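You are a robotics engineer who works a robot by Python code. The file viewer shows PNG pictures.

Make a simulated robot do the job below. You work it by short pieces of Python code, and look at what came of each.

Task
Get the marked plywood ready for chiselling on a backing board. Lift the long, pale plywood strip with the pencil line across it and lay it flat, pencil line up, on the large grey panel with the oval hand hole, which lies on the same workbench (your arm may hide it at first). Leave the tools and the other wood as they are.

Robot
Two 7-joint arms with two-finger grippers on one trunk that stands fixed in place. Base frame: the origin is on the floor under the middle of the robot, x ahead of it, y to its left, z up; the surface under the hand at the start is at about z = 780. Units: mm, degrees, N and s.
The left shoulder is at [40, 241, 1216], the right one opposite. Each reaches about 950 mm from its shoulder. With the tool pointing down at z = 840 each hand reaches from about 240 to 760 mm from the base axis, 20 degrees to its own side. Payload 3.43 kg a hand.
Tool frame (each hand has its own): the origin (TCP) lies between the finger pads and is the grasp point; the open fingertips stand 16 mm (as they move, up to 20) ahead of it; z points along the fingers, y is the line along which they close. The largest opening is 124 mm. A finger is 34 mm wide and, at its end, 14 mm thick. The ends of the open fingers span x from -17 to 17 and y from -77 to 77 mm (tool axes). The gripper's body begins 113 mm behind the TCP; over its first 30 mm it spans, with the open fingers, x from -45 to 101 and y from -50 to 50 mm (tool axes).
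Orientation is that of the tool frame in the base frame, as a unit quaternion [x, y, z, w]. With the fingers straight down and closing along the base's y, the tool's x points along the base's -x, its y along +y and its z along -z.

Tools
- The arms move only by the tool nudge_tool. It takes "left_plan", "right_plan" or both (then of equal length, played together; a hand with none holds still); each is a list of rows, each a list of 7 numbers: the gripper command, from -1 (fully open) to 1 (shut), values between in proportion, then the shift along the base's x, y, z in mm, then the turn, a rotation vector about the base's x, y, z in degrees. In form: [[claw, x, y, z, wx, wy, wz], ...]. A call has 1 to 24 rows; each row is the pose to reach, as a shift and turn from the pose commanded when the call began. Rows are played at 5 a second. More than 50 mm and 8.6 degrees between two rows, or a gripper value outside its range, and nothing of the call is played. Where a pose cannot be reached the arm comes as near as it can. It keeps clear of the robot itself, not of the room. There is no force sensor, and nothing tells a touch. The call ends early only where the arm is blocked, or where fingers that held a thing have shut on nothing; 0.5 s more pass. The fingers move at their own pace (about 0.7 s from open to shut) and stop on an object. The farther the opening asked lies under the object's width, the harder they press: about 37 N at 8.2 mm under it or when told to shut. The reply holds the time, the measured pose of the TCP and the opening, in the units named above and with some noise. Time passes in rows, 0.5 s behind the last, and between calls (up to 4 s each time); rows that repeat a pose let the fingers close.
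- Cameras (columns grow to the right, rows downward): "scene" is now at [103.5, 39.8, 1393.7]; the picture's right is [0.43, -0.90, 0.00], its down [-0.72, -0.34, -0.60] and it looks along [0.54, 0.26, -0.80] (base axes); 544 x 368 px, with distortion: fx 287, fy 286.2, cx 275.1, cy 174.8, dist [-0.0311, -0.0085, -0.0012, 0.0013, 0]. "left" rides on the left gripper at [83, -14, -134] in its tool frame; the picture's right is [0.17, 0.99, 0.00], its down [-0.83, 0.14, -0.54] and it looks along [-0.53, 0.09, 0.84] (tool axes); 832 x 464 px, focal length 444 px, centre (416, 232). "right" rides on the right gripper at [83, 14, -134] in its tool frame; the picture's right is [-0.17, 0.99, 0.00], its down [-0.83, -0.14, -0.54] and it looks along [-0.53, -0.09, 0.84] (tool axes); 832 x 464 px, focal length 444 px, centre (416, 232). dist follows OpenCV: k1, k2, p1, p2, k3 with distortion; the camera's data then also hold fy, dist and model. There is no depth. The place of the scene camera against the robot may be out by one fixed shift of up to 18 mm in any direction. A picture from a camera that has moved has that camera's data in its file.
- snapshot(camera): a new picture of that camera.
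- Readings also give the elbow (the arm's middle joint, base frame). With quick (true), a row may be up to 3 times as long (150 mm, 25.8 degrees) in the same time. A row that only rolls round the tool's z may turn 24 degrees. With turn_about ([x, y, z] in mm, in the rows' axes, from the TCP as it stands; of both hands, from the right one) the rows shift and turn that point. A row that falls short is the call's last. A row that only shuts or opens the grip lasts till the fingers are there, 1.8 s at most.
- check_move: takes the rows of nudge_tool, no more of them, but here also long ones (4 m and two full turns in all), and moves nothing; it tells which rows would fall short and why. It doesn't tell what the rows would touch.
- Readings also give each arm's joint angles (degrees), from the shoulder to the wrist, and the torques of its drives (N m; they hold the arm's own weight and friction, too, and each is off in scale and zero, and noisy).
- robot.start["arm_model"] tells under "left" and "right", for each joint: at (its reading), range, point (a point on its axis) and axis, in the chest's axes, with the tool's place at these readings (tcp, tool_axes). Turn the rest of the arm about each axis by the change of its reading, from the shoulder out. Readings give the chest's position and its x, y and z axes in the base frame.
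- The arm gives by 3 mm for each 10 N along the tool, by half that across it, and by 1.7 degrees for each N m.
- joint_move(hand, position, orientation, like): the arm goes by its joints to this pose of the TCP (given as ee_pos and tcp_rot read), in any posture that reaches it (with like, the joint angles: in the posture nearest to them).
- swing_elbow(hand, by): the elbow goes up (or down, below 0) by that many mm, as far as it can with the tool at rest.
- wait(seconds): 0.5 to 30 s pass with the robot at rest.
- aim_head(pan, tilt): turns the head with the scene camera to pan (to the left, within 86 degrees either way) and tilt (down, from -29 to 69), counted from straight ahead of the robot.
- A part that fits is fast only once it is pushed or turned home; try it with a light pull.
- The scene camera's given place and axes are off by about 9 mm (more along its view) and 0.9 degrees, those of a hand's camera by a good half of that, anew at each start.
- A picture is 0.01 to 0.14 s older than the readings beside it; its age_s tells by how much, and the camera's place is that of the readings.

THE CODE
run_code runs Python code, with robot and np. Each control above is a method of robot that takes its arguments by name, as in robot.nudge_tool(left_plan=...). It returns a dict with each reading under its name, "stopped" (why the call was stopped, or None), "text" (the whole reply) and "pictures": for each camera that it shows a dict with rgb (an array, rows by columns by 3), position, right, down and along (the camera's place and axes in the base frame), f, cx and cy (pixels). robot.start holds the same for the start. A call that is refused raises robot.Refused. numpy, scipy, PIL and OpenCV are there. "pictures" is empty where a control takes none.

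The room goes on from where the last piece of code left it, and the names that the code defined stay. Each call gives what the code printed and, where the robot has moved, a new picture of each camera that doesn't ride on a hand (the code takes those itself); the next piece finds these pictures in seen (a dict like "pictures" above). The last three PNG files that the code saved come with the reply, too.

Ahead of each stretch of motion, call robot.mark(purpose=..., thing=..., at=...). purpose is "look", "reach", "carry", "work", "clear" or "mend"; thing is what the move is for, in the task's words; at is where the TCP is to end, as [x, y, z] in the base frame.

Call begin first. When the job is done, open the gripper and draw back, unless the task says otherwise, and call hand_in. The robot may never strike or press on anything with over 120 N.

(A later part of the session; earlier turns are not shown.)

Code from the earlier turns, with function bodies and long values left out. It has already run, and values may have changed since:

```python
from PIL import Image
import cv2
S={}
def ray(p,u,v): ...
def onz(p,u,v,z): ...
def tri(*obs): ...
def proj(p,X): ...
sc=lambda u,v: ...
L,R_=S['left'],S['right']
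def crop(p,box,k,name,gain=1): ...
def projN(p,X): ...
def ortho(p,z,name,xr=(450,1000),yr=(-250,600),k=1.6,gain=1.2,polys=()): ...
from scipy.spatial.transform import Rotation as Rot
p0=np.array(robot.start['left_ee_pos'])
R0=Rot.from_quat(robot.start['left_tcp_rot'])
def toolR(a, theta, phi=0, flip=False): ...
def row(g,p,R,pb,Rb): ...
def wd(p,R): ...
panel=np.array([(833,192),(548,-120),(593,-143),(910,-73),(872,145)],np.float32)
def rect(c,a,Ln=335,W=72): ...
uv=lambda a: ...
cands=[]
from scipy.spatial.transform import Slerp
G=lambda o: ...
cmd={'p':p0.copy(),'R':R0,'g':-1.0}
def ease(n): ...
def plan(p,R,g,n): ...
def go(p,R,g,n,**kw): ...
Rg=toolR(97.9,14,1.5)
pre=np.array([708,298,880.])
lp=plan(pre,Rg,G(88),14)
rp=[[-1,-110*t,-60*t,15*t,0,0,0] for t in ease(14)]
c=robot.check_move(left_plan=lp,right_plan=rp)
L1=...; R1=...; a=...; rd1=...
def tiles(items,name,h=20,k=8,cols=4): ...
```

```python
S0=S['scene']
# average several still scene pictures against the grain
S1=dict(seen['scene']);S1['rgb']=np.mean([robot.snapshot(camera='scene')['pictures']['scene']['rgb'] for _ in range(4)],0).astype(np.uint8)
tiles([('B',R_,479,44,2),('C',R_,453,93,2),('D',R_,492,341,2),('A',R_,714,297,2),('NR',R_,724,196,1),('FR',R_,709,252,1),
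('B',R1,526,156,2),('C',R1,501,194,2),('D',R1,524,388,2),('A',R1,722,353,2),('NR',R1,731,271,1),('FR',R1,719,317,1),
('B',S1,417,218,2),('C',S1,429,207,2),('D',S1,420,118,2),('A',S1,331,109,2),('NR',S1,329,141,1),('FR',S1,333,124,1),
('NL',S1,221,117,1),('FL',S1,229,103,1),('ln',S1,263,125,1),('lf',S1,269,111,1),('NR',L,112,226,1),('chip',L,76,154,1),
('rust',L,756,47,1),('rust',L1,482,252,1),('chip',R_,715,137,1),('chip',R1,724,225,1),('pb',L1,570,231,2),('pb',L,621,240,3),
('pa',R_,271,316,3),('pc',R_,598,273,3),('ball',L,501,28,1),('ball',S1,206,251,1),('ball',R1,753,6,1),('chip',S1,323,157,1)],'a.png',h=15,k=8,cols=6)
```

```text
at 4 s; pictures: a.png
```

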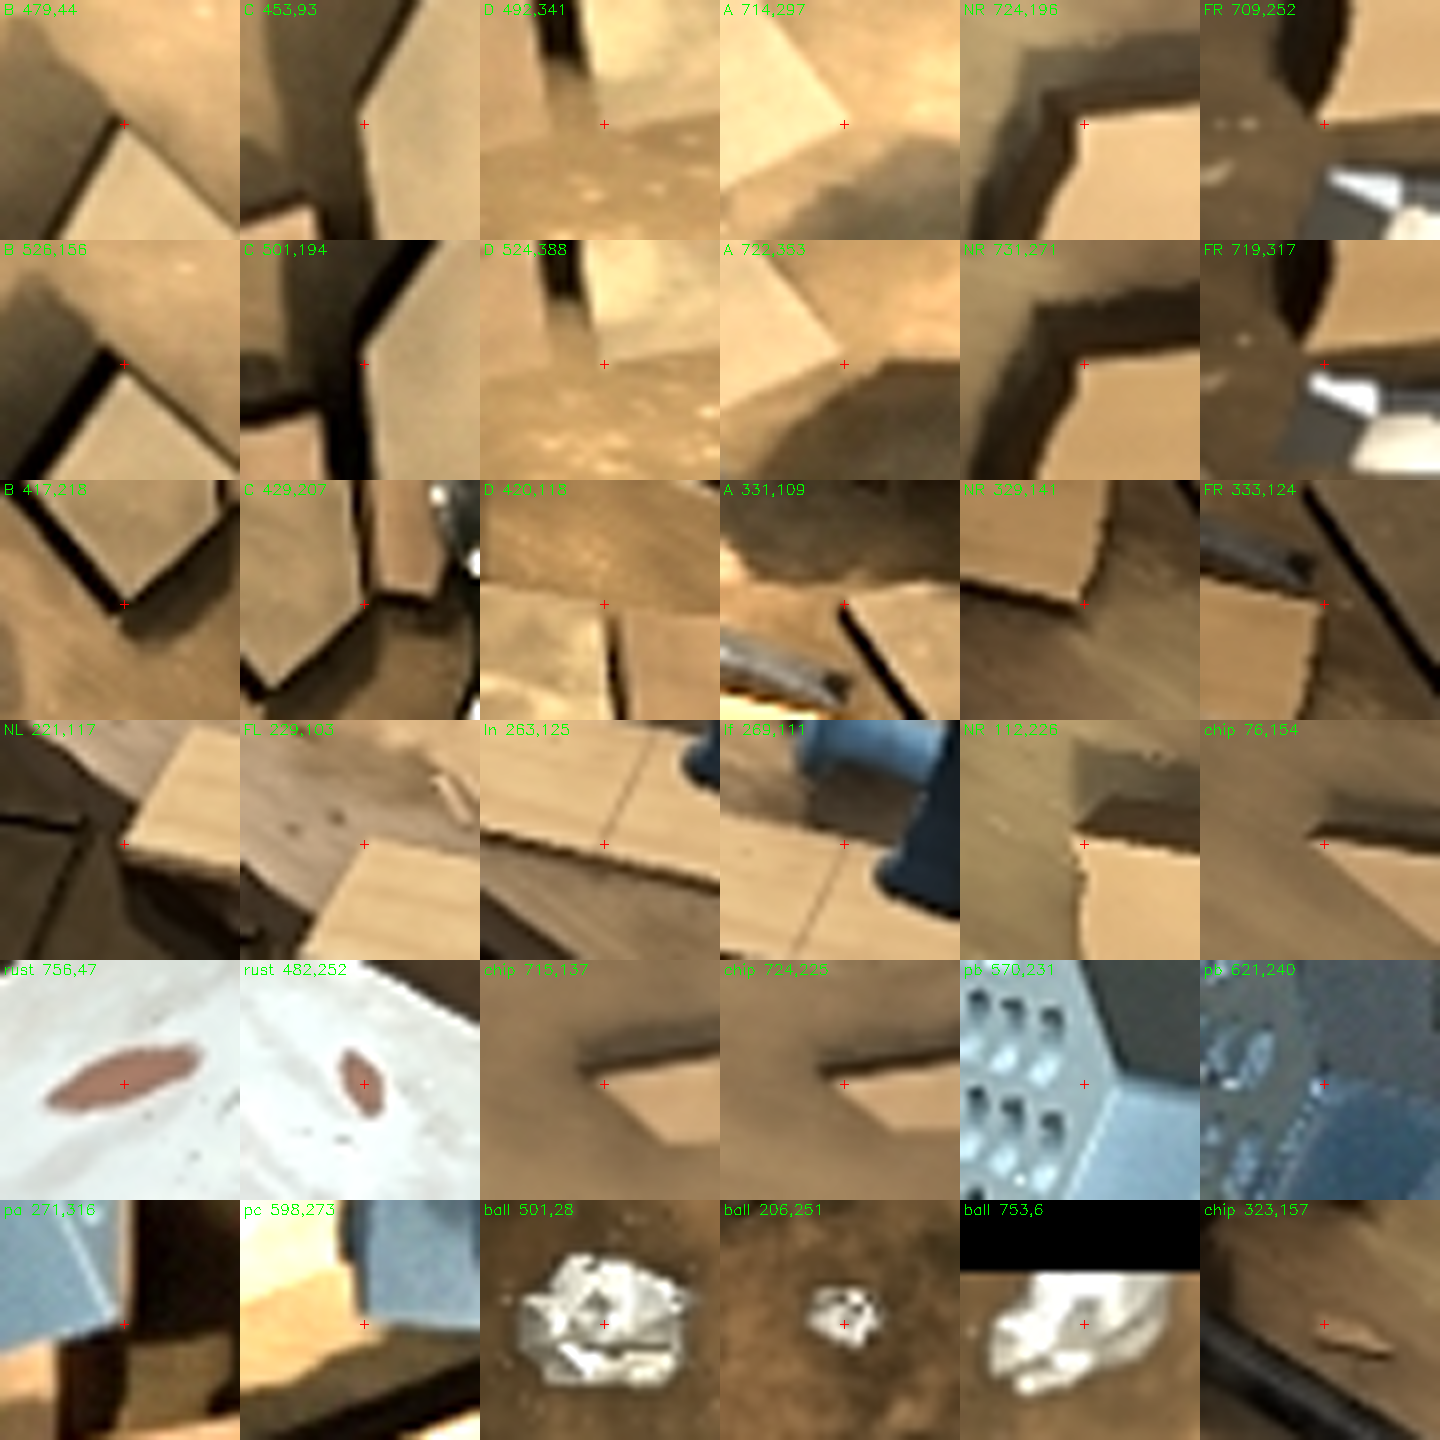

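```python
from scipy.optimize import least_squares
views={'L':(L,'l'),'L1':(L1,'l'),'R':(R_,'r'),'R1':(R1,'r'),'S':(S1,'s')}
obs={
'NL':{'L':(454.3,283.7),'L1':(414.9,309.5),'S':(221,116.7)},
'FL':{'L':(438.1,333.5),'L1':(322.6,297.1),'S':(229.3,102.4)},
'ln':{'L':(323,261.7),'L1':(448.8,183.2),'S':(262.2,125.8)},
'lf':{'L':(316.8,314.4),'L1':(322.6,162.8),'S':(269.2,110.2)},
'NR':{'L':(110.8,224.8),'R':(723.4,195.2),'R1':(730.7,270.7),'S':(328.2,140.7)},
'FR':{'R':(708.2,251.8),'R1':(716.8,315.4),'S':(332.9,124)},
'k1':{'L':(451.8,340.4),'L1':(305.1,299.5),'S':(225.6,99.7)},
'k2':{'L':(467.7,335.8),'L1':(318.7,311.7),'S':(220.1,101.1)},
'B':{'R':(478.8,44.6),'R1':(525.8,156.8),'S':(417.3,217.3)},
'C':{'R':(452.5,92),'R1':(500.9,192.5),'S':(428.8,206.7)},
'D':{'R':(491.8,341),'R1':(523.6,387.8),'S':(419.7,118)},
'A':{'R':(714.3,296.3),'R1':(722,351.6),'S':(331,108.6)},
'rust':{'L':(756,46.4),'L1':(481.8,252)},
'chip':{'L':(74.3,153.6),'R':(713.2,136.6),'R1':(722.3,224.6),'S':(321.7,156.8)},
'ball':{'L':(501,27.7),'S':(206,250),'R1':(752.5,4)},
}
planes={'strip':['NL','FL','ln','lf','NR','FR'],'panel':['A','B','C','D'],'bench':['k1','k2']}
# nominal left camera in the tool frame
def camM(p): return np.column_stack([p['right'],p['down'],p['along']])
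Mt=R0.as_matrix().T@camM(L);ct=R0.as_matrix().T@(L['position']-p0);print(ct,Mt.T.round(3))
fing=[('a',124.1,(223,252.5),(587.5,304)),('a',87.6,(270.5,254.3),(546.3,293.3)),('b',124.1,(218.5,176.5),(621,240)),('b',87.6,(271,181.5),(574,230.5))]
def solve(verbose=True):
    names=list(obs);vs=list(views)
    X0=[tri(*[(views[v][0],*q) for v,q in obs[n].items()])[0] for n in names]
    x0=np.concatenate([np.zeros(18),np.zeros(6*len(vs)),[790,792,780],[0,-18,17,-10,2],np.ravel(X0)])
    def unpack(x):
        m={c:x[6*i:6*i+6] for i,c in enumerate('lrs')};k=18
        cams={}
        for i,v in enumerate(vs):
            p,c=views[v];e=m[c]+x[k+6*i:k+6*i+6];M=camM(p);q=dict(p)
            q['position']=p['position']+M@e[:3];M2=M@Rot.from_rotvec(e[3:],degrees=True).as_matrix()
            q['right'],q['down'],q['along']=M2.T;cams[v]=q
        k+=6*len(vs)
        return m,cams,x[k:k+3],x[k+3:k+8],dict(zip(names,x[k+8:].reshape(-1,3)))
    def res(x):
        m,cams,zs,f,P=unpack(x);r=[]
        for n in names:
            for v,q in obs[n].items(): r+=list((np.array(projN(cams[v],P[n]))-q)/(1.5 if n=='ball' else .5))
        for c in 'lr': r+=list(m[c]/np.array([3,3,4,.4,.4,.4]))
        r+=list(m['s']/np.array([8,8,10,.6,.6,.6]))
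        r+=list((x[18:18+6*len(vs)].reshape(-1,6)/np.array([.5,.5,.5,.1,.1,.1])).ravel())
        for z,pl in zip(zs,planes.values()): r+=[(P[n][2]-z)/.5 for n in pl]
        e=m['l'];M2=Mt@Rot.from_rotvec(e[3:],degrees=True).as_matrix();q=dict(position=ct+Mt@e[:3],right=M2[:,0],down=M2[:,1],along=M2[:,2],f=443.5,cx=416,cy=232)
        for t,o,a_,b_ in fing:
            xx,zz=(f[0],f[1]) if t=='a' else (f[2],f[3]);zz=zz+(f[4] if o<100 else 0)
            for s,uv_ in((-1,a_),(1,b_)): r+=list((np.array(projN(q,np.array([xx,s*o/2,zz])))-uv_)/1.5)
        return np.array(r)
    s=least_squares(res,x0);m,cams,zs,f,P=unpack(s.x)
    sd=np.sqrt(np.diag(np.linalg.inv(s.jac.T@s.jac)));_,_,zsd,_,Psd=unpack(sd)
    if verbose:
        print('chi2',2*s.cost,len(s.fun)-len(x0));print({k:v.round(2) for k,v in m.items()});print('z',zs.round(1),zsd.round(1),'f',f.round(1))
        for n in names:print(n,P[n].round(1),Psd[n].round(1))
    return m,cams,zs,P
m,cams,zs,P=solve()
o,d=ray(cams['L'],453.3,278.3);t=((P['NL']-o)[:2]@d[:2])/(d[:2]@d[:2]);print('NL bottom',o+t*d)
ortho(cams['L1'],zs[0],'o.png',xr=(580,860),yr=(180,540),k=3,gain=1);ortho(cams['L'],zs[0],'o2.png',xr=(580,860),yr=(180,540),k=3,gain=1)
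```

```text
[  82.65890225  -14.64135214 -133.16206925] [[ 0.163  0.987  0.002]
 [-0.832  0.139 -0.538]
 [-0.531  0.086  0.843]]
chi2 450.5290533714045 67
{'l': array([-1.58,  2.89, 13.98, -0.73,  0.29, -0.56]), 'r': array([ -3.17,   2.22, -10.83,   0.34,  -0.56,   0.37]), 's': array([12.21,  6.19, 15.51,  0.96, -0.35, -1.12])}
z [786.7 798.  777.7] [3.  3.1 3.1] f [-18.3  -9.    8.   -8.7  -0.9]
NL [655.3 487.5 786.7] [0.9 1.2 3. ]
FL [727.8 500.  786.6] [0.9 1.4 3. ]
ln [676.3 355.2 786.7] [0.7 1.  3. ]
lf [748.4 366.8 786.5] [0.8 1.1 3. ]
NR [706.2 159.  786.7] [1.1 1.6 3. ]
FR [780.  168.9 787.1] [1.5 1.8 3. ]
k1 [740.9 523.1 777.7] [1.  1.5 3.1]
k2 [727.4 537.  777.7] [1.  1.5 3.1]
B [ 555.4 -118.8  798. ] [1.7 2.3 3.1]
C [ 596.7 -139.6  798.1] [1.8 2.3 3.1]
D [917.6 -69.9 797.9] [2.9 2.4 3.2]
A [837.3 191.6 797.9] [2.1 2.3 3.1]
rust [ 313.5 1080.3  138.9] [ 4.4  9.3 12.8]
chip [643.  128.2 782.3] [1.1 1.6 3. ]
ball [481.4 592.6   2.3] [ 3.5  6.5 17.1]
NL bottom [655.411926   487.29505661 778.19984369]
at 4 s; pictures: o.png, o2.png
```

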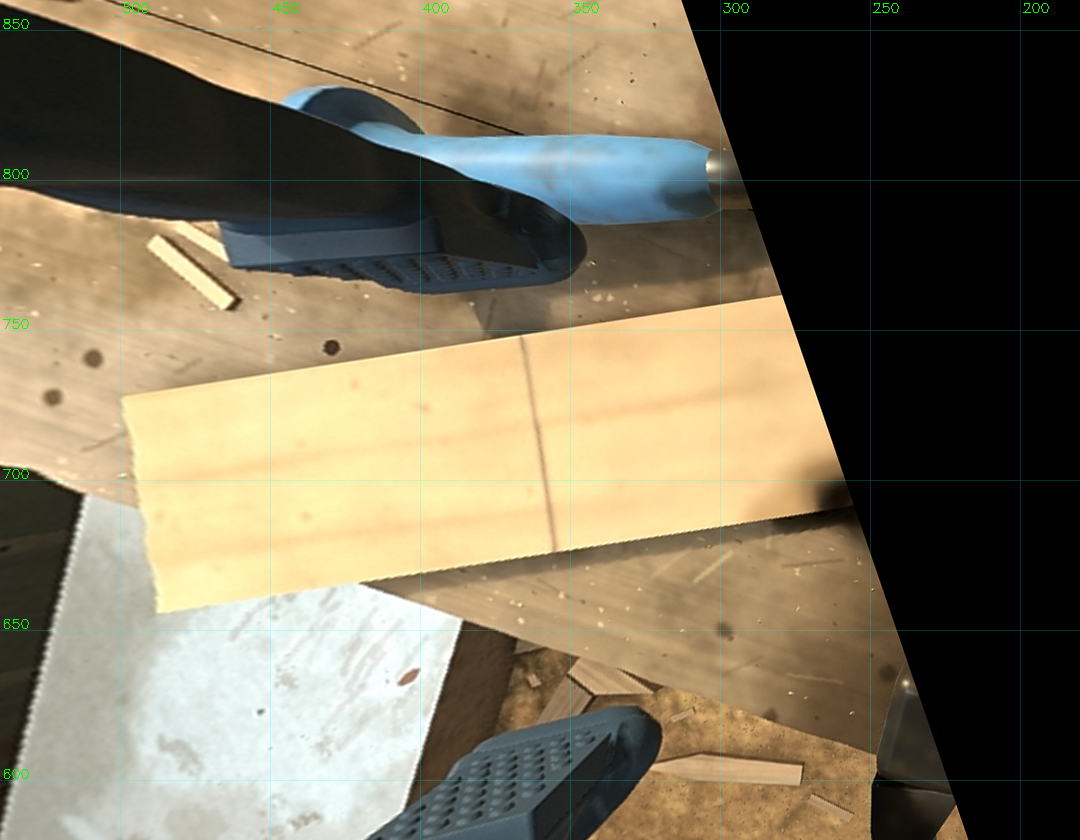

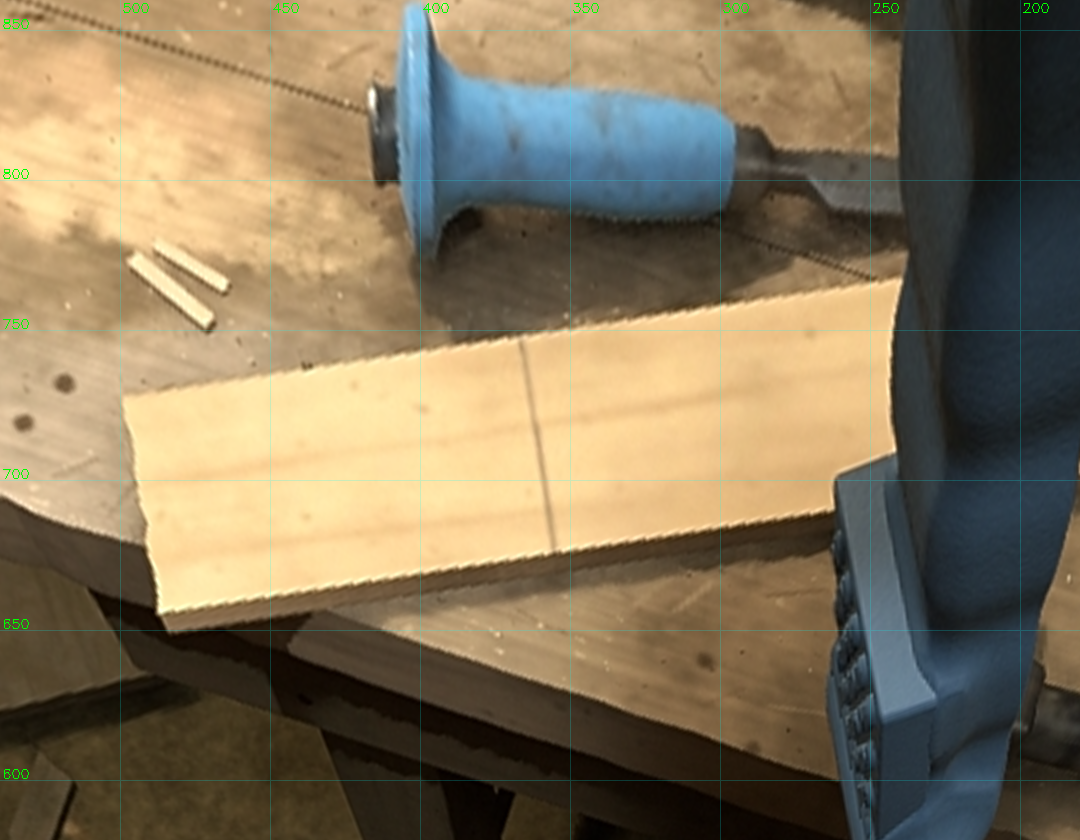

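```python
def gam(p,box,k,g=.55):
    a=(255*(p['rgb']/255)**g).astype(np.uint8)[box[1]:box[3],box[0]:box[2]]
    return cv2.resize(a,None,fx=k,fy=k,interpolation=cv2.INTER_CUBIC)
top=np.hstack([gam(L,(130,90,260,290),4),gam(L1,(190,90,320,290),4),gam(R1,(560,120,690,320),4)[:,::-1]])
bot=np.hstack([gam(L,(560,150,690,350),4),gam(L1,(510,140,640,340),4),gam(R1,(170,170,300,370),4)[:,::-1]])
Image.fromarray(np.vstack([top,bot])).save('a.png')
Image.fromarray(np.hstack([gam(S0,(140,0,260,140),6),gam(S1,(250,0,350,140),6),gam(S0,(460,30,544,170),6)])).save('b.png')
```

```text
at 4 s; pictures: a.png, b.png
```

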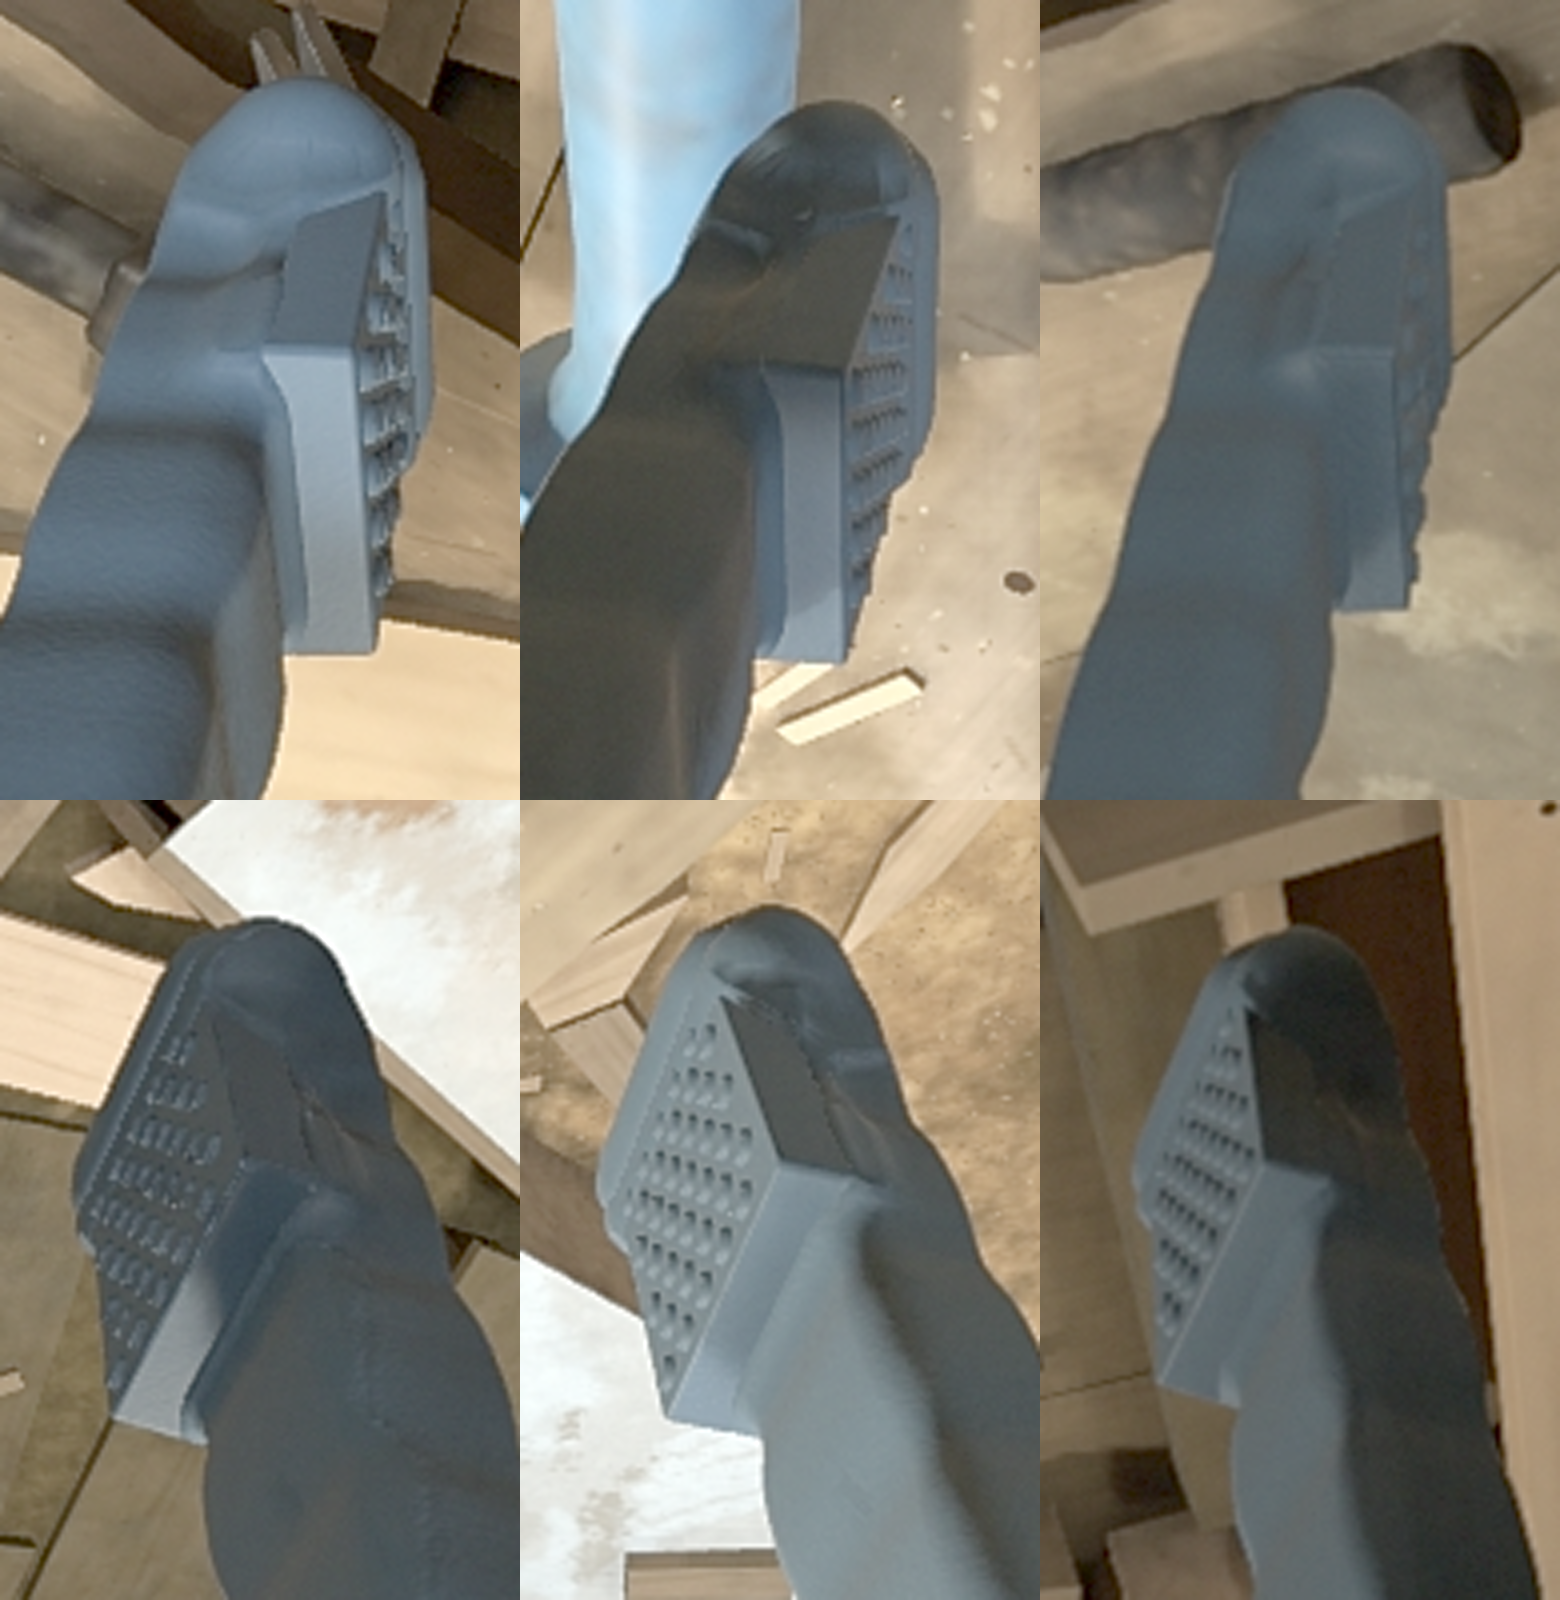

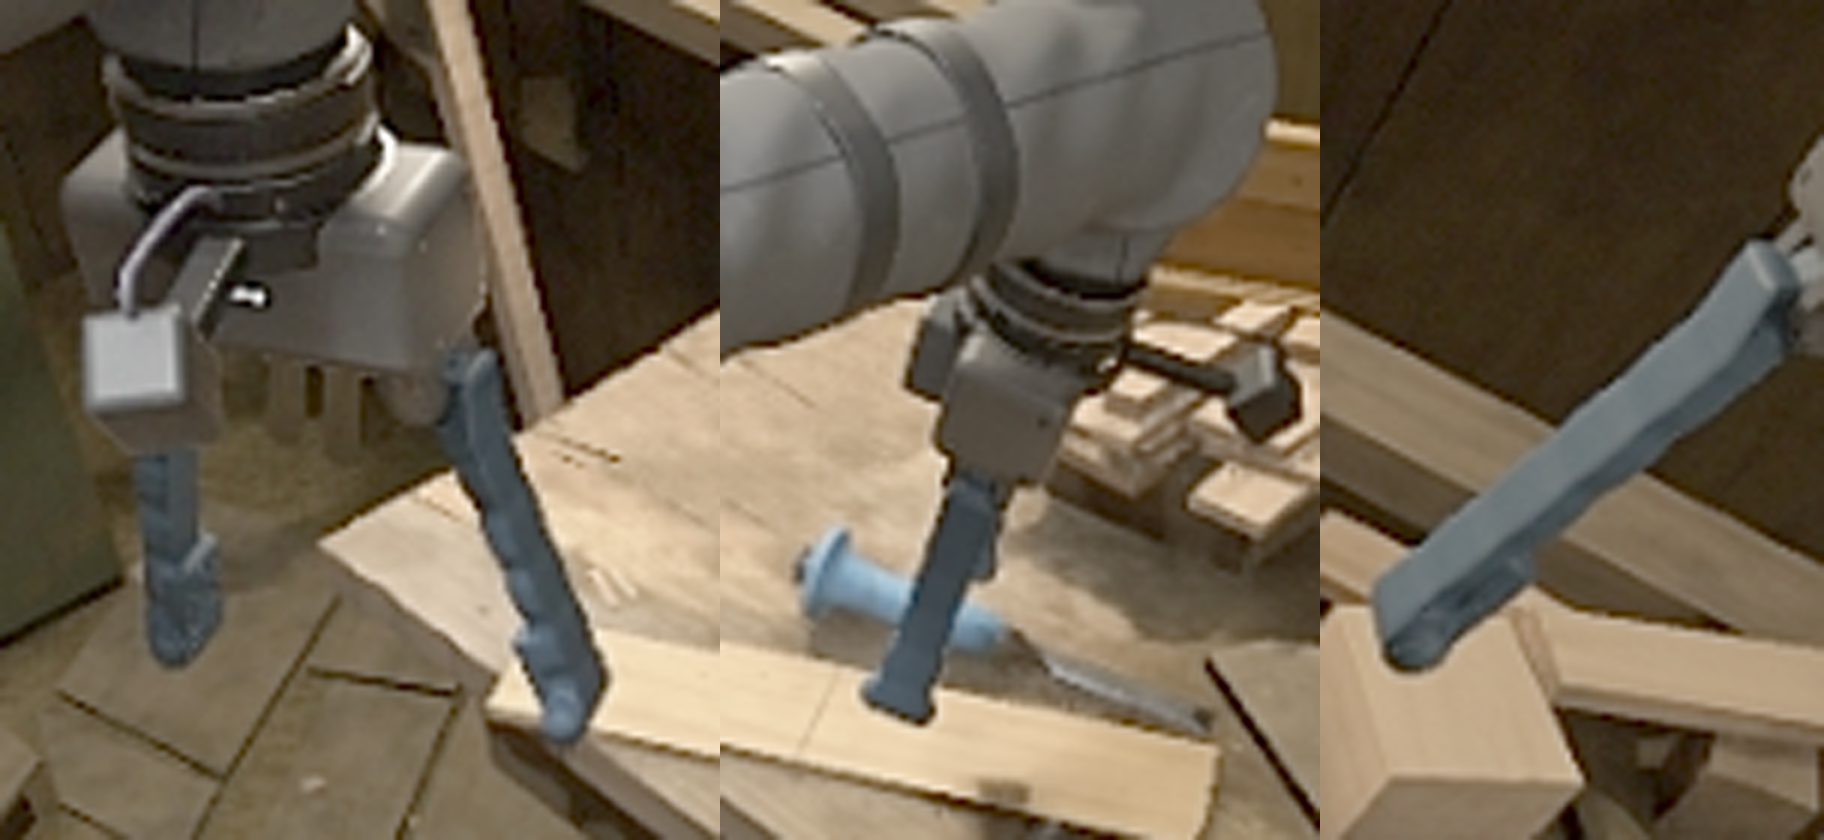

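```python
# pad corners: order (-x,-y),(+x,-y),(-x,+y),(+x,+y)
pads=[('r',124.1,[(223.4,252.6),(218.4,175.9),(587.6,303.4),(620.4,239.6)]),
('f',124.1,[(233.4,205.1),(226.4,137.6),(581,258),(612.6,202.6)]),
('r',87.6,[(270.9,254.6),(270.9,181.6),(546.6,293.6),(574.1,230.1)]),
('f',87.6,[(287,209),(283.9,143.4),(532,248.4),(560.1,188.6)])]
Rm=Rot.from_quat(rd1['left_tcp_rot']).as_matrix();Mt2=Rm.T@camM(L1);ct2=Rm.T@(L1['position']-np.array(rd1['left_ee_pos']));print(ct2,Mt2.T.round(3))
ct=np.array([83,-14.2,-133.7]);Mt=Rot.from_matrix([Mt,Mt2]).mean().as_matrix()
def solve(verbose=True):
    names=list(obs);vs=list(views);nf=2+2*len(pads)
    X0=[tri(*[(views[v][0],*q) for v,q in obs[n].items()])[0] for n in names]
    x0=np.concatenate([np.zeros(18),np.zeros(6*len(vs)),[790,792,780],[14,14],np.ravel([[p[1]/2,0] for p in pads]),np.ravel(X0)])
    def unpack(x):
        m={c:x[6*i:6*i+6] for i,c in enumerate('lrs')};k=18
        cams={}
        for i,v in enumerate(vs):
            p,c=views[v];cams[v]=fix(p,m[c]+x[k+6*i:k+6*i+6])
        k+=6*len(vs)
        return m,cams,x[k:k+3],x[k+3:k+3+nf],dict(zip(names,x[k+3+nf:].reshape(-1,3)))
    def res(x,parts=False):
        m,cams,zs,f,P=unpack(x);r=[];r2=[];r3=[]
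        for n in names:
            for v,q in obs[n].items(): r+=list((np.array(projN(cams[v],P[n]))-q)/(1.5 if n=='ball' else .5))
        for c in 'lr': r2+=list(m[c]/np.array([3,3,4,.4,.4,.4]))
        r2+=list(m['s']/np.array([8,8,10,.6,.6,.6]))
        r2+=list((x[18:18+6*len(vs)].reshape(-1,6)/np.array([.5,.5,.5,.1,.1,.1])).ravel())
        for z,pl in zip(zs,planes.values()): r+=[(P[n][2]-z)/.5 for n in pl]
        q=fix(dict(position=ct,right=Mt[:,0],down=Mt[:,1],along=Mt[:,2],f=443.5,cx=416,cy=232),m['l'])
        for i,(t,o,pts) in enumerate(pads):
            for (sx,sy),uv_ in zip(((-1,-1),(1,-1),(-1,1),(1,1)),pts):
                r3+=list((np.array(projN(q,np.array([sx*f[int(t=='f')],sy*f[2+2*i],f[3+2*i]])))-uv_)/(3 if t=='f' and sx<0 else .7))
        return (r,r2,r3) if parts else np.array(r+r2+r3)
    s=least_squares(res,x0);m,cams,zs,f,P=unpack(s.x)
    sd=np.sqrt(np.diag(np.linalg.inv(s.jac.T@s.jac)));msd,_,zsd,fsd,Psd=unpack(sd)
    if verbose:
        print('chi2',[round(np.sum(np.square(q)),1) for q in res(s.x,True)],len(s.fun)-len(x0));print({k:v.round(2) for k,v in m.items()},msd['l'].round(2));print('z',zs.round(1),zsd.round(1),'f',f.round(1),fsd.round(1))
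        print(s.x[18:18+6*len(vs)].reshape(-1,6).round(2))
        for n in names[:20]:print(n,P[n].round(1),Psd[n].round(1))
    return m,cams,zs,P
def fix(p,e):
    M=camM(p);q=dict(p);q['position']=p['position']+M@e[:3]
    q['right'],q['down'],q['along']=(M@Rot.from_rotvec(e[3:],degrees=True).as_matrix()).T;return q
m,cams,zs,P=solve()
```

```text
[  83.67225244  -15.94688489 -135.29501482] [[ 0.166  0.986  0.   ]
 [-0.832  0.14  -0.537]
 [-0.529  0.089  0.844]]
chi2 [np.float64(277.5), np.float64(49.0), np.float64(18.8)] 78
{'l': array([-1.41,  3.12, 14.59, -0.68,  0.29, -0.65]), 'r': array([ -3.03,   2.5 , -10.54,   0.35,  -0.55,   0.34]), 's': array([11.88,  6.12, 15.87,  0.95, -0.34, -1.17])} [0.36 2.02 2.38 0.17 0.13 0.06]
z [786.5 797.8 777.4] [2.8 3.  2.9] f [ 12.4  12.4  56.3 -17.6  62.9   6.6  43.  -15.8  45.9  10.1] [0.3 0.4 1.2 3.4 1.4 3.7 0.9 3.4 1.  3.8]
[[ 0.03  0.03  0.16 -0.02  0.06  0.05]
 [ 0.07  0.06  0.06 -0.04 -0.   -0.01]
 [-0.06  0.12 -0.39 -0.02  0.07  0.07]
 [-0.03 -0.05  0.23  0.04 -0.1  -0.05]
 [ 0.05  0.02  0.04  0.03 -0.01 -0.03]]
NL [655.  487.5 786.4] [0.8 1.2 2.8]
FL [727.4 500.1 786.4] [0.9 1.3 2.8]
ln [676.2 355.4 786.5] [0.7 1.  2.8]
lf [748.2 367.1 786.3] [0.9 1.1 2.8]
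NR [706.5 159.4 786.4] [1.  1.6 2.8]
FR [780.3 169.3 786.9] [1.4 1.7 2.9]
k1 [740.5 523.2 777.4] [1.  1.4 2.9]
k2 [727.  537.  777.4] [1.  1.5 2.9]
B [ 555.8 -118.6  797.9] [1.6 2.3 3. ]
C [ 597.1 -139.4  797.9] [1.7 2.3 3. ]
D [918.  -69.5 797.7] [2.9 2.4 3. ]
A [837.5 192.  797.7] [2.1 2.3 3. ]
rust [ 312.6 1081.1  136. ] [ 4.   9.2 12.3]
chip [643.3 128.5 782.1] [1.  1.7 2.8]
ball [481.  591.5   3.6] [ 3.4  6.4 17.1]
at 4 s; pictures: none, as the robot has not moved
```

```python
for n in obs: print(n,{v:(np.array(projN(cams[v],P[n]))-q).round(1).tolist() for v,q in obs[n].items()})
```

```text
NL {'L': [-0.2, -0.1], 'L1': [-0.0, 0.0], 'S': [-0.6, -0.3]}
FL {'L': [0.0, 0.1], 'L1': [0.1, 0.0], 'S': [0.2, -0.3]}
ln {'L': [-0.2, -0.1], 'L1': [-0.0, -0.1], 'S': [-1.1, -0.4]}
lf {'L': [-0.3, 0.1], 'L1': [-0.0, 0.1], 'S': [-0.5, 0.3]}
NR {'L': [-0.5, 0.2], 'R': [-0.2, 0.1], 'R1': [-0.3, -0.5], 'S': [-2.3, -0.6]}
FR {'R': [-0.3, 0.2], 'R1': [-0.4, -0.4], 'S': [-1.6, -0.5]}
k1 {'L': [0.1, 0.2], 'L1': [0.0, 0.0], 'S': [0.4, 0.4]}
k2 {'L': [0.1, 0.1], 'L1': [0.1, -0.0], 'S': [0.2, 0.1]}
B {'R': [-0.4, -0.5], 'R1': [-0.1, 0.5], 'S': [-1.1, -0.5]}
C {'R': [-0.4, -0.1], 'R1': [0.1, 0.1], 'S': [-0.7, -0.1]}
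D {'R': [0.3, 0.0], 'R1': [-0.0, -0.0], 'S': [0.7, 0.2]}
A {'R': [0.1, -0.3], 'R1': [-0.2, 0.0], 'S': [0.2, -0.8]}
rust {'L': [-0.1, -0.1], 'L1': [-0.1, 0.1]}
chip {'L': [0.9, -0.3], 'R': [0.9, 0.7], 'R1': [0.7, -0.0], 'S': [6.4, 2.6]}
ball {'L': [0.8, -1.6], 'S': [0.3, 0.8], 'R1': [0.1, 2.1]}
at 4 s; pictures: none, as the robot has not moved
```

```python
obs['chip']['S']=(331.3,160.2)
m,cams,zs,P=solve()
for n in obs: print(n,{v:(np.array(projN(cams[v],P[n]))-q).round(1).tolist() for v,q in obs[n].items()})
```

```text
chi2 [np.float64(9.5), np.float64(24.8), np.float64(18.2)] 78
{'l': array([-1.21,  2.79,  8.58, -0.59,  0.19, -0.64]), 'r': array([-3.76,  1.89, -3.5 ,  0.2 , -0.52,  0.23]), 's': array([-0.36, -5.27, 17.35,  0.31,  0.29, -0.71])} [0.38 2.02 2.38 0.17 0.13 0.06]
z [786.5 790.9 777.4] [2.8 3.  2.9] f [ 13.   13.   59.1 -17.1  66.1   8.5  45.2 -15.2  48.2  12.1] [0.3 0.4 1.2 3.4 1.4 3.7 0.9 3.4 1.  3.8]
[[-0.03  0.1  -0.07 -0.06  0.01  0.05]
 [ 0.09 -0.03  0.2   0.02  0.03 -0.  ]
 [ 0.04  0.04 -0.3  -0.04  0.07  0.02]
 [-0.15  0.01  0.24  0.05 -0.11 -0.01]
 [-0.   -0.02  0.04  0.01  0.01 -0.02]]
NL [655.4 487.1 786.5] [0.8 1.2 2.8]
FL [728.8 499.8 786.4] [0.9 1.3 2.8]
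ln [676.6 353.3 786.6] [0.7 1.  2.8]
lf [749.8 365.1 786.4] [0.9 1.1 2.8]
NR [707.  154.4 786.5] [1.  1.6 2.8]
FR [780.2 165.1 786.5] [1.4 1.8 2.9]
k1 [742.2 523.1 777.4] [1.  1.4 2.9]
k2 [728.5 537.  777.4] [1.  1.5 2.9]
B [ 560.4 -118.9  790.8] [1.6 2.3 3. ]
C [ 601.9 -139.7  790.9] [1.6 2.3 3. ]
D [924.2 -69.2 790.9] [2.9 2.4 3.1]
A [842.7 193.2 790.8] [2.1 2.3 3. ]
rust [ 309.3 1088.7  124.3] [ 4.1  9.3 12.5]
chip [643.9 122.2 782.6] [1.  1.7 2.8]
ball [482.6 590.5  -4.6] [ 3.5  6.5 17.2]
NL {'L': [-0.2, -0.1], 'L1': [-0.1, 0.0], 'S': [-0.5, 0.1]}
FL {'L': [0.1, 0.2], 'L1': [0.2, -0.1], 'S': [0.1, -0.3]}
ln {'L': [-0.0, -0.2], 'L1': [-0.1, 0.0], 'S': [-0.1, 0.1]}
lf {'L': [-0.1, 0.1], 'L1': [-0.0, 0.1], 'S': [0.3, 0.3]}
NR {'L': [0.1, -0.2], 'R': [0.1, 0.1], 'R1': [-0.0, 0.1], 'S': [0.1, 0.0]}
FR {'R': [-0.0, 0.1], 'R1': [0.0, -0.2], 'S': [0.1, 0.0]}
k1 {'L': [0.1, 0.3], 'L1': [0.1, -0.1], 'S': [0.2, 0.2]}
k2 {'L': [0.0, 0.2], 'L1': [0.1, -0.1], 'S': [-0.1, 0.0]}
B {'R': [-0.0, -0.3], 'R1': [-0.1, 0.3], 'S': [-0.2, -0.3]}
C {'R': [-0.2, 0.0], 'R1': [0.1, -0.0], 'S': [-0.2, 0.0]}
D {'R': [0.1, 0.2], 'R1': [-0.1, -0.2], 'S': [0.0, -0.0]}
A {'R': [0.1, 0.1], 'R1': [-0.1, -0.3], 'S': [0.2, -0.4]}
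rust {'L': [-0.0, -0.1], 'L1': [-0.1, 0.1]}
chip {'L': [0.0, 0.0], 'R': [0.0, -0.1], 'R1': [-0.0, 0.1], 'S': [0.2, 0.2]}
ball {'L': [0.2, -0.0], 'S': [0.7, 0.8], 'R1': [0.2, 0.3]}
at 4 s; pictures: none, as the robot has not moved
```

```python
qt=fix(dict(position=ct,right=Mt[:,0],down=Mt[:,1],along=Mt[:,2],f=443.5,cx=416,cy=232),m['l'])
for lab,pts in (('124',[(237,166),(592.1,216.5)]),('87.6',[(294.5,170),(541,208)])):
    for z in (10,13,16,19): print(lab,z,[onz(qt,*q,z).round(1) for q in pts])
def over(p,box,k,lines):
    a=gam(p,box,k).copy()
    for ln in lines:
        pts=np.array([(np.array(projN(p,np.array(X,float)))-box[:2]+.5)*k for X in ln]).round().astype(np.int32);cv2.polylines(a,[pts],True,(255,0,0),1)
    return a
def tips(p,R,o,z): return [[np.array(p)+R.apply([x,s*y,z]) for x,y in ((-17,o/2),(17,o/2),(17,o/2+15),(-17,o/2+15))] for s in (-1,1)]
c0=dict(cams['S']);c0['rgb']=S0['rgb']
A_=np.hstack([over(c0,(155,85,250,135),8,tips(p0,R0,124,16)),over(cams['S'],(260,80,305,130),8,tips(rd1['left_ee_pos'],Rot.from_quat(rd1['left_tcp_rot']),87.6,19.5)),over(c0,(460,100,505,150),8,tips(robot.start['right_ee_pos'],Rot.from_quat(robot.start['right_tcp_rot']),124,16))])
qt['rgb']=L['rgb'];B_=over(qt,(160,90,653,260),3,tips([0,0,0],Rot.identity(),124,16))
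Image.fromarray(np.vstack([A_[:,:1479],B_])).save('a.png')
print('handle front centre',tri((cams['L'],243,333),(cams['L1'],229,27),(cams['R'],826,271)))
print('blade shoulder',tri((cams['L'],216,322),(cams['R'],794,270),(cams['R1'],792,331)))
print('hammer face top',tri((cams['R'],805,178),(cams['S'],306,137)))
for c_ in ('L1','L','R','R1','S'): pass
pl=[[P[k] for k in 'ABCD'],rect((716,-3),46,337,74)]
ortho(cams['R'],791,'o.png',xr=(500,950),yr=(-220,340),k=2.2,gain=1.5,polys=pl);ortho(cams['S'],791,'o2.png',xr=(500,950),yr=(-220,440),k=2.2,gain=1.5,polys=pl)
```

```text
124 10 [array([  2.8, -63.5,  10. ]), array([ 5.3, 62.5, 10. ])]
124 13 [array([  1.3, -64.5,  13. ]), array([ 3.8, 64.2, 13. ])]
124 16 [array([ -0.3, -65.6,  16. ]), array([ 2.3, 65.9, 16. ])]
124 19 [array([ -1.9, -66.7,  19. ]), array([ 0.7, 67.6, 19. ])]
87.6 10 [array([  4.8, -44.2,  10. ]), array([ 5.4, 43.2, 10. ])]
87.6 13 [array([  3.3, -44.9,  13. ]), array([ 3.9, 44.4, 13. ])]
87.6 16 [array([  1.7, -45.5,  16. ]), array([ 2.4, 45.7, 16. ])]
87.6 19 [array([  0.2, -46.2,  19. ]), array([ 0.9, 46.9, 19. ])]
handle front centre (array([796.2, 296.7, 798.7]), [1.9, 2.5, 2.2])
blade shoulder (array([796.8, 265.7, 794.4]), [3.0, 1.4, 1.6])
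hammer face top (array([676.9, 213.4, 803.6]), [0.9, 0.9])
at 4 s; pictures: a.png, o.png, o2.png
```

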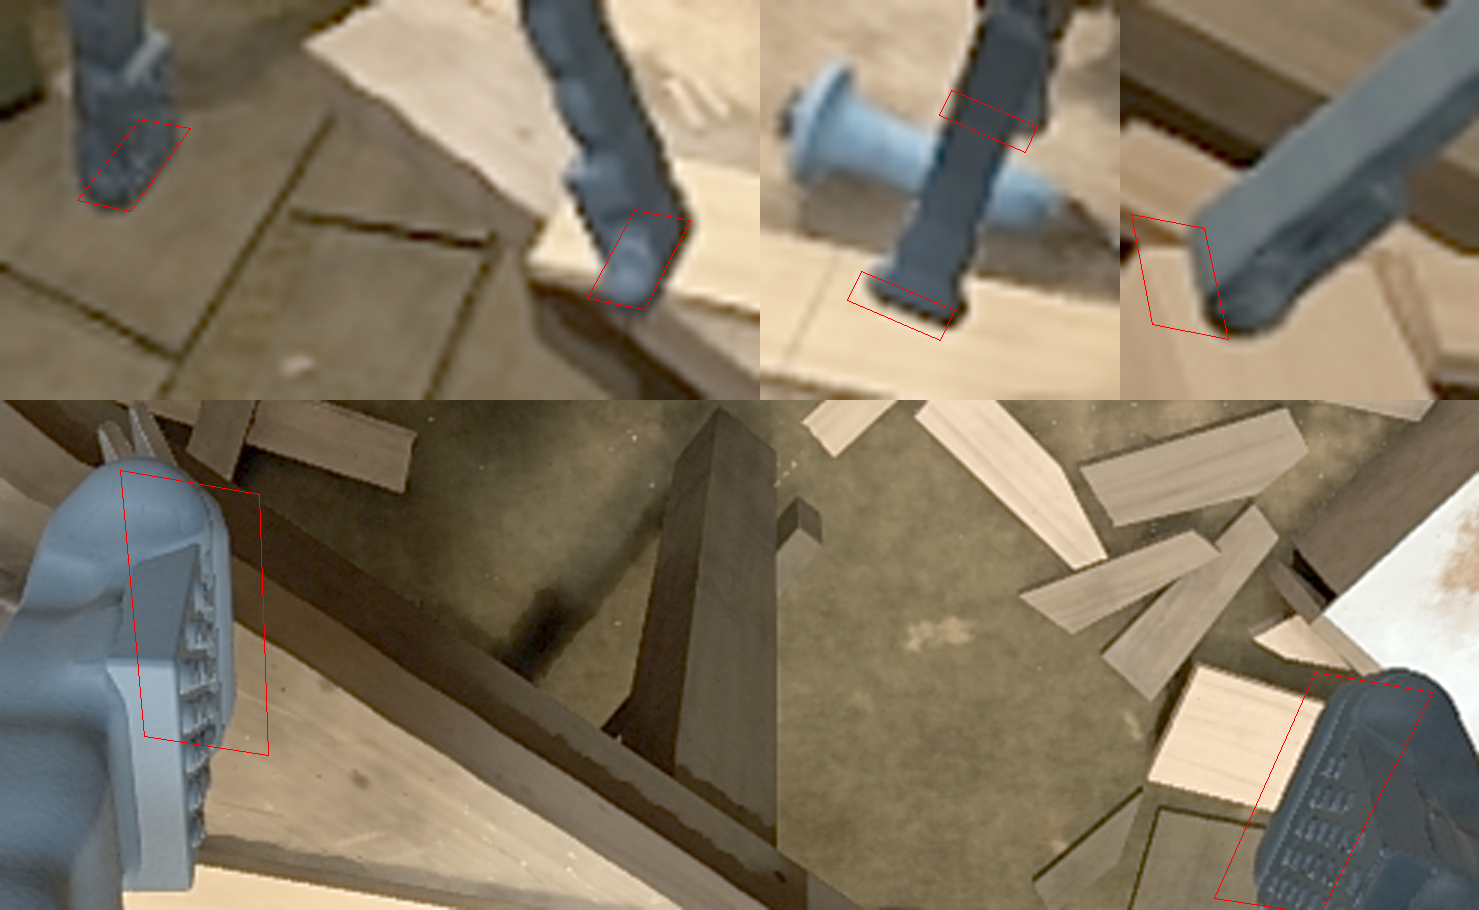

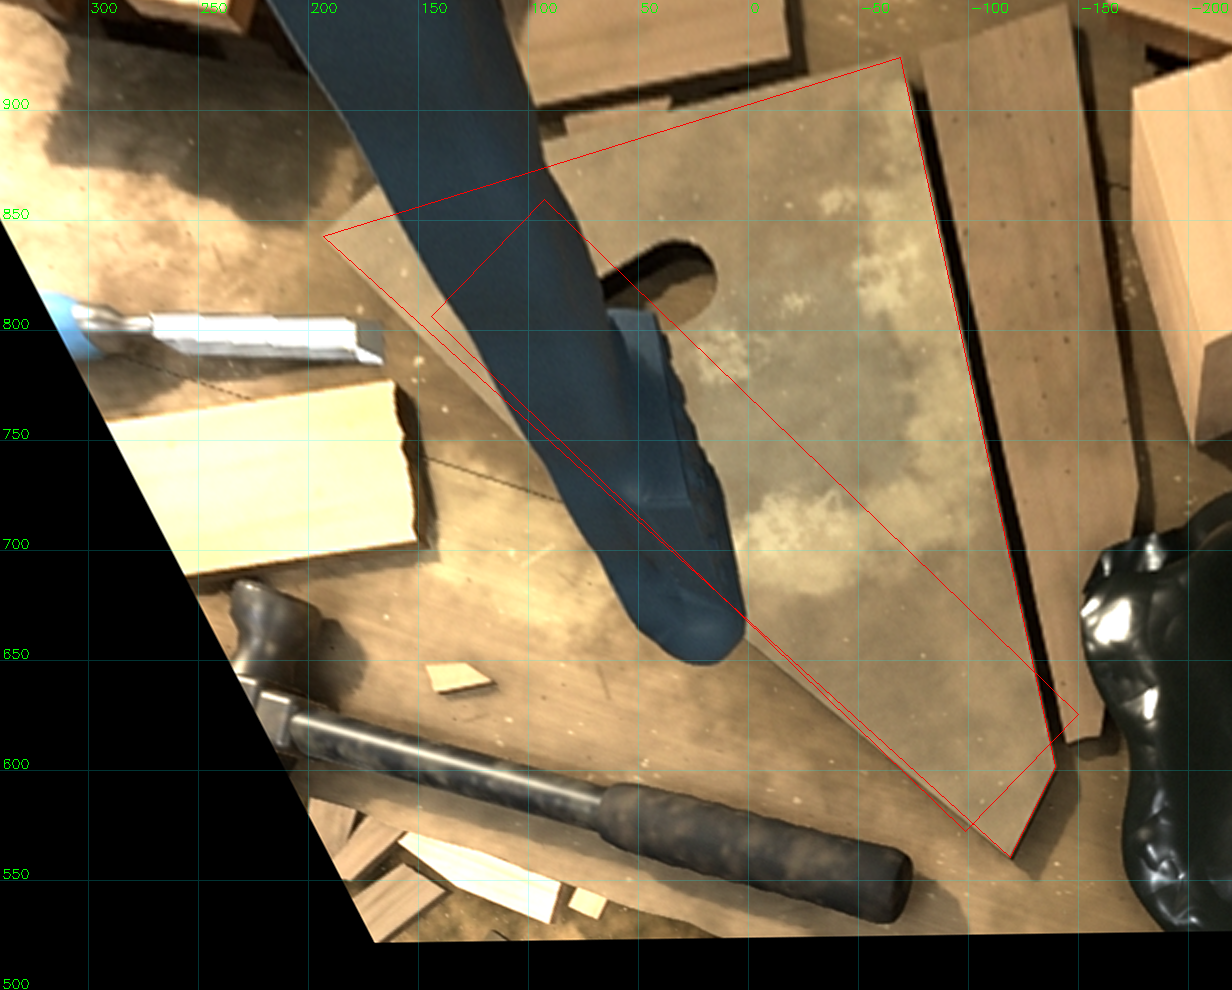

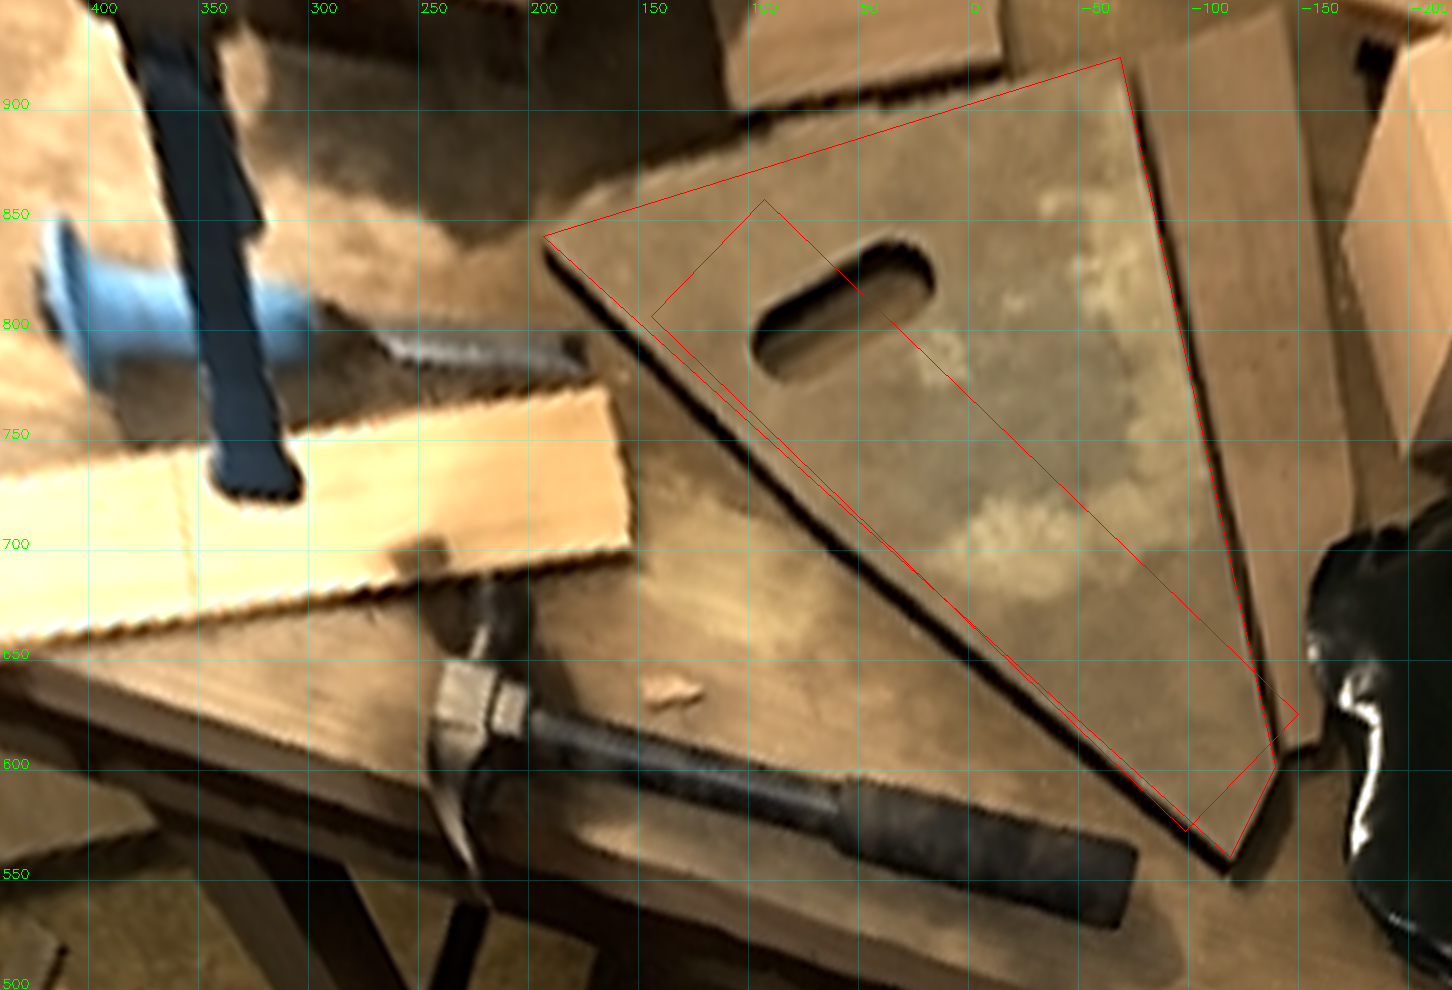

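```python
panel=np.array([(842.7,193.2),(765,117),(701,50),(659,0),(560.4,-118.9),(601.9,-139.7),(924.2,-69.2),(897,83),(865,168)],np.float32)
C0=np.mean([P[k] for k in ('NL','FL','NR','FR')],0);e=P['NL']+P['FL']-P['NR']-P['FR'];a0=np.degrees(np.arctan2(e[1],e[0]));print(C0,a0,np.linalg.norm(e)/2)
nv=lambda a:uv(a+90)
cands=[]
for a in range(36,54,1):
  for cx in range(690,750,2):
    for cy in range(-20,40,2):
        ar=cv2.intersectConvexConvex(cv2.convexHull(panel),rect((cx,cy),a,337,74))[0]/(337*74)
        if ar>.85:cands.append((ar,a,cx,cy))
cands.sort(reverse=True)
for th in (2,4,6):
  for d in (45,52):
   for php in (2,3.5,5):
    pg=C0-d*uv(a0)+12*nv(a0);pg[2]=797.5
    g=wd(pg,toolR(a0,th,.5))
    Z={a:toolR(a,th,php).as_matrix()[:,2] for a in range(36,54)}
    for ar,a,cx,cy in cands:
        w=np.linalg.norm(np.array([cx,cy,811+37*np.sin(np.radians(php))])+15*np.sin(np.radians(php))*nv(a)-d*uv(a)-245*Z[a]-[39.2,241.1,1215.6])
        if w<698: print(th,d,php,'grasp',round(g,1),'place',round(ar,3),a,cx,cy,round(w));break
```

```text
[717.86855537 326.60348557 786.48704929] 98.7702037759602 337.60468734116665
2 45 2 grasp 695.5 place 0.95 48 698 -12 698
2 45 3.5 grasp 695.5 place 0.98 48 708 -6 698
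2 45 5 grasp 695.5 place 0.994 48 720 6 698
2 52 2 grasp 696.2 place 0.963 48 702 -8 698
2 52 3.5 grasp 696.2 place 0.986 48 712 -2 698
2 52 5 grasp 696.2 place 0.998 48 726 14 698
4 45 2 grasp 696.5 place 0.963 48 702 -8 698
4 45 3.5 grasp 696.5 place 0.988 48 714 2 698
4 45 5 grasp 696.5 place 0.998 48 726 14 698
4 52 2 grasp 697.4 place 0.972 48 706 -4 697
4 52 3.5 grasp 697.4 place 0.992 48 718 6 698
4 52 5 grasp 697.4 place 0.999 48 730 18 697
6 45 2 grasp 697.8 place 0.974 47 708 -4 698
6 45 3.5 grasp 697.8 place 0.992 48 718 6 697
6 45 5 grasp 697.8 place 0.999 48 730 16 698
6 52 2 grasp 698.7 place 0.982 48 710 -2 698
6 52 3.5 grasp 698.7 place 0.996 48 722 8 698
6 52 5 grasp 698.7 place 1.0 48 734 20 698
at 4 s; pictures: none, as the robot has not moved
```

```python
Rg=toolR(a0,4,.3);pg=C0-48*uv(a0)+12*nv(a0);pg[2]=797
p1=pg+[0,0,18]
c=robot.check_move(left_plan=plan(p1,Rg,G(106),6)+[row(G(106),pg-[0,0,5],Rg,cmd['p'],cmd['R'])]);print(c['text'],pg,wd(pg,Rg))
if 'every row' in c['text']:
    robot.mark(purpose='reach',thing='plywood strip with the pencil line',at=pg.round(1).tolist())
    rd2=go(p1,Rg,G(106),6)
    L2=robot.snapshot(camera='left')['pictures']['left'];R2=robot.snapshot(camera='right')['pictures']['right']
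    q=fix(L2,m['l'])
    Image.fromarray(over(q,(0,0,832,464),2,[[P[k] for k in ('NL','FL','lf','ln')]]+tips(pg,Rg,106,18))).save('l.png')
    Image.fromarray(gam(R2,(660,200,832,380),6,.7)).save('r.png')
    print(L2['position'])
```

```text
every row is in reach [713.32751265 277.33504809 797.        ] 697.8325043440518
time_s: 5.3
left_ee_pos: [712.8, 276.8, 815.0]
left_tcp_rot: [0.757, -0.653, -0.023, -0.025]
left_opening: 104.7
left_joint angles: [73.8, 15.5, -77.2, 29.9, 101.1, -98.1, 142.9]
left_joint torques: [25.74, 0.84, 4.41, 3.44, -0.04, 0.24, 0.32]
left_elbow: [387.2, 311.2, 1122.8]
right_ee_pos: [466.0, -225.9, 1083.4]
right_tcp_rot: [-0.094, 0.996, 0.0, 0.0]
right_opening: 123.9
right_joint angles: [102.7, 50.7, -87.4, 112.5, 144.2, -121.7, 94.1]
right_joint torques: [18.03, -2.43, 8.46, -1.27, 0.1, -0.38, 0.0]
right_elbow: [290.7, -508.1, 1275.5]
left joints allow a turn about the tool's z of: [310.0, -30.0]
chest position: [-0.8, -0.0, 1215.6]
chest axes: [[1.0, 0.0, 0.0], [0.0, 1.0, 0.0], [0.0, 0.0, 1.0]]
head pan, tilt: [25.5, 53.1]
[738.3 186.5 941. ]
at 5 s; pictures: scene, l.png, r.png
```

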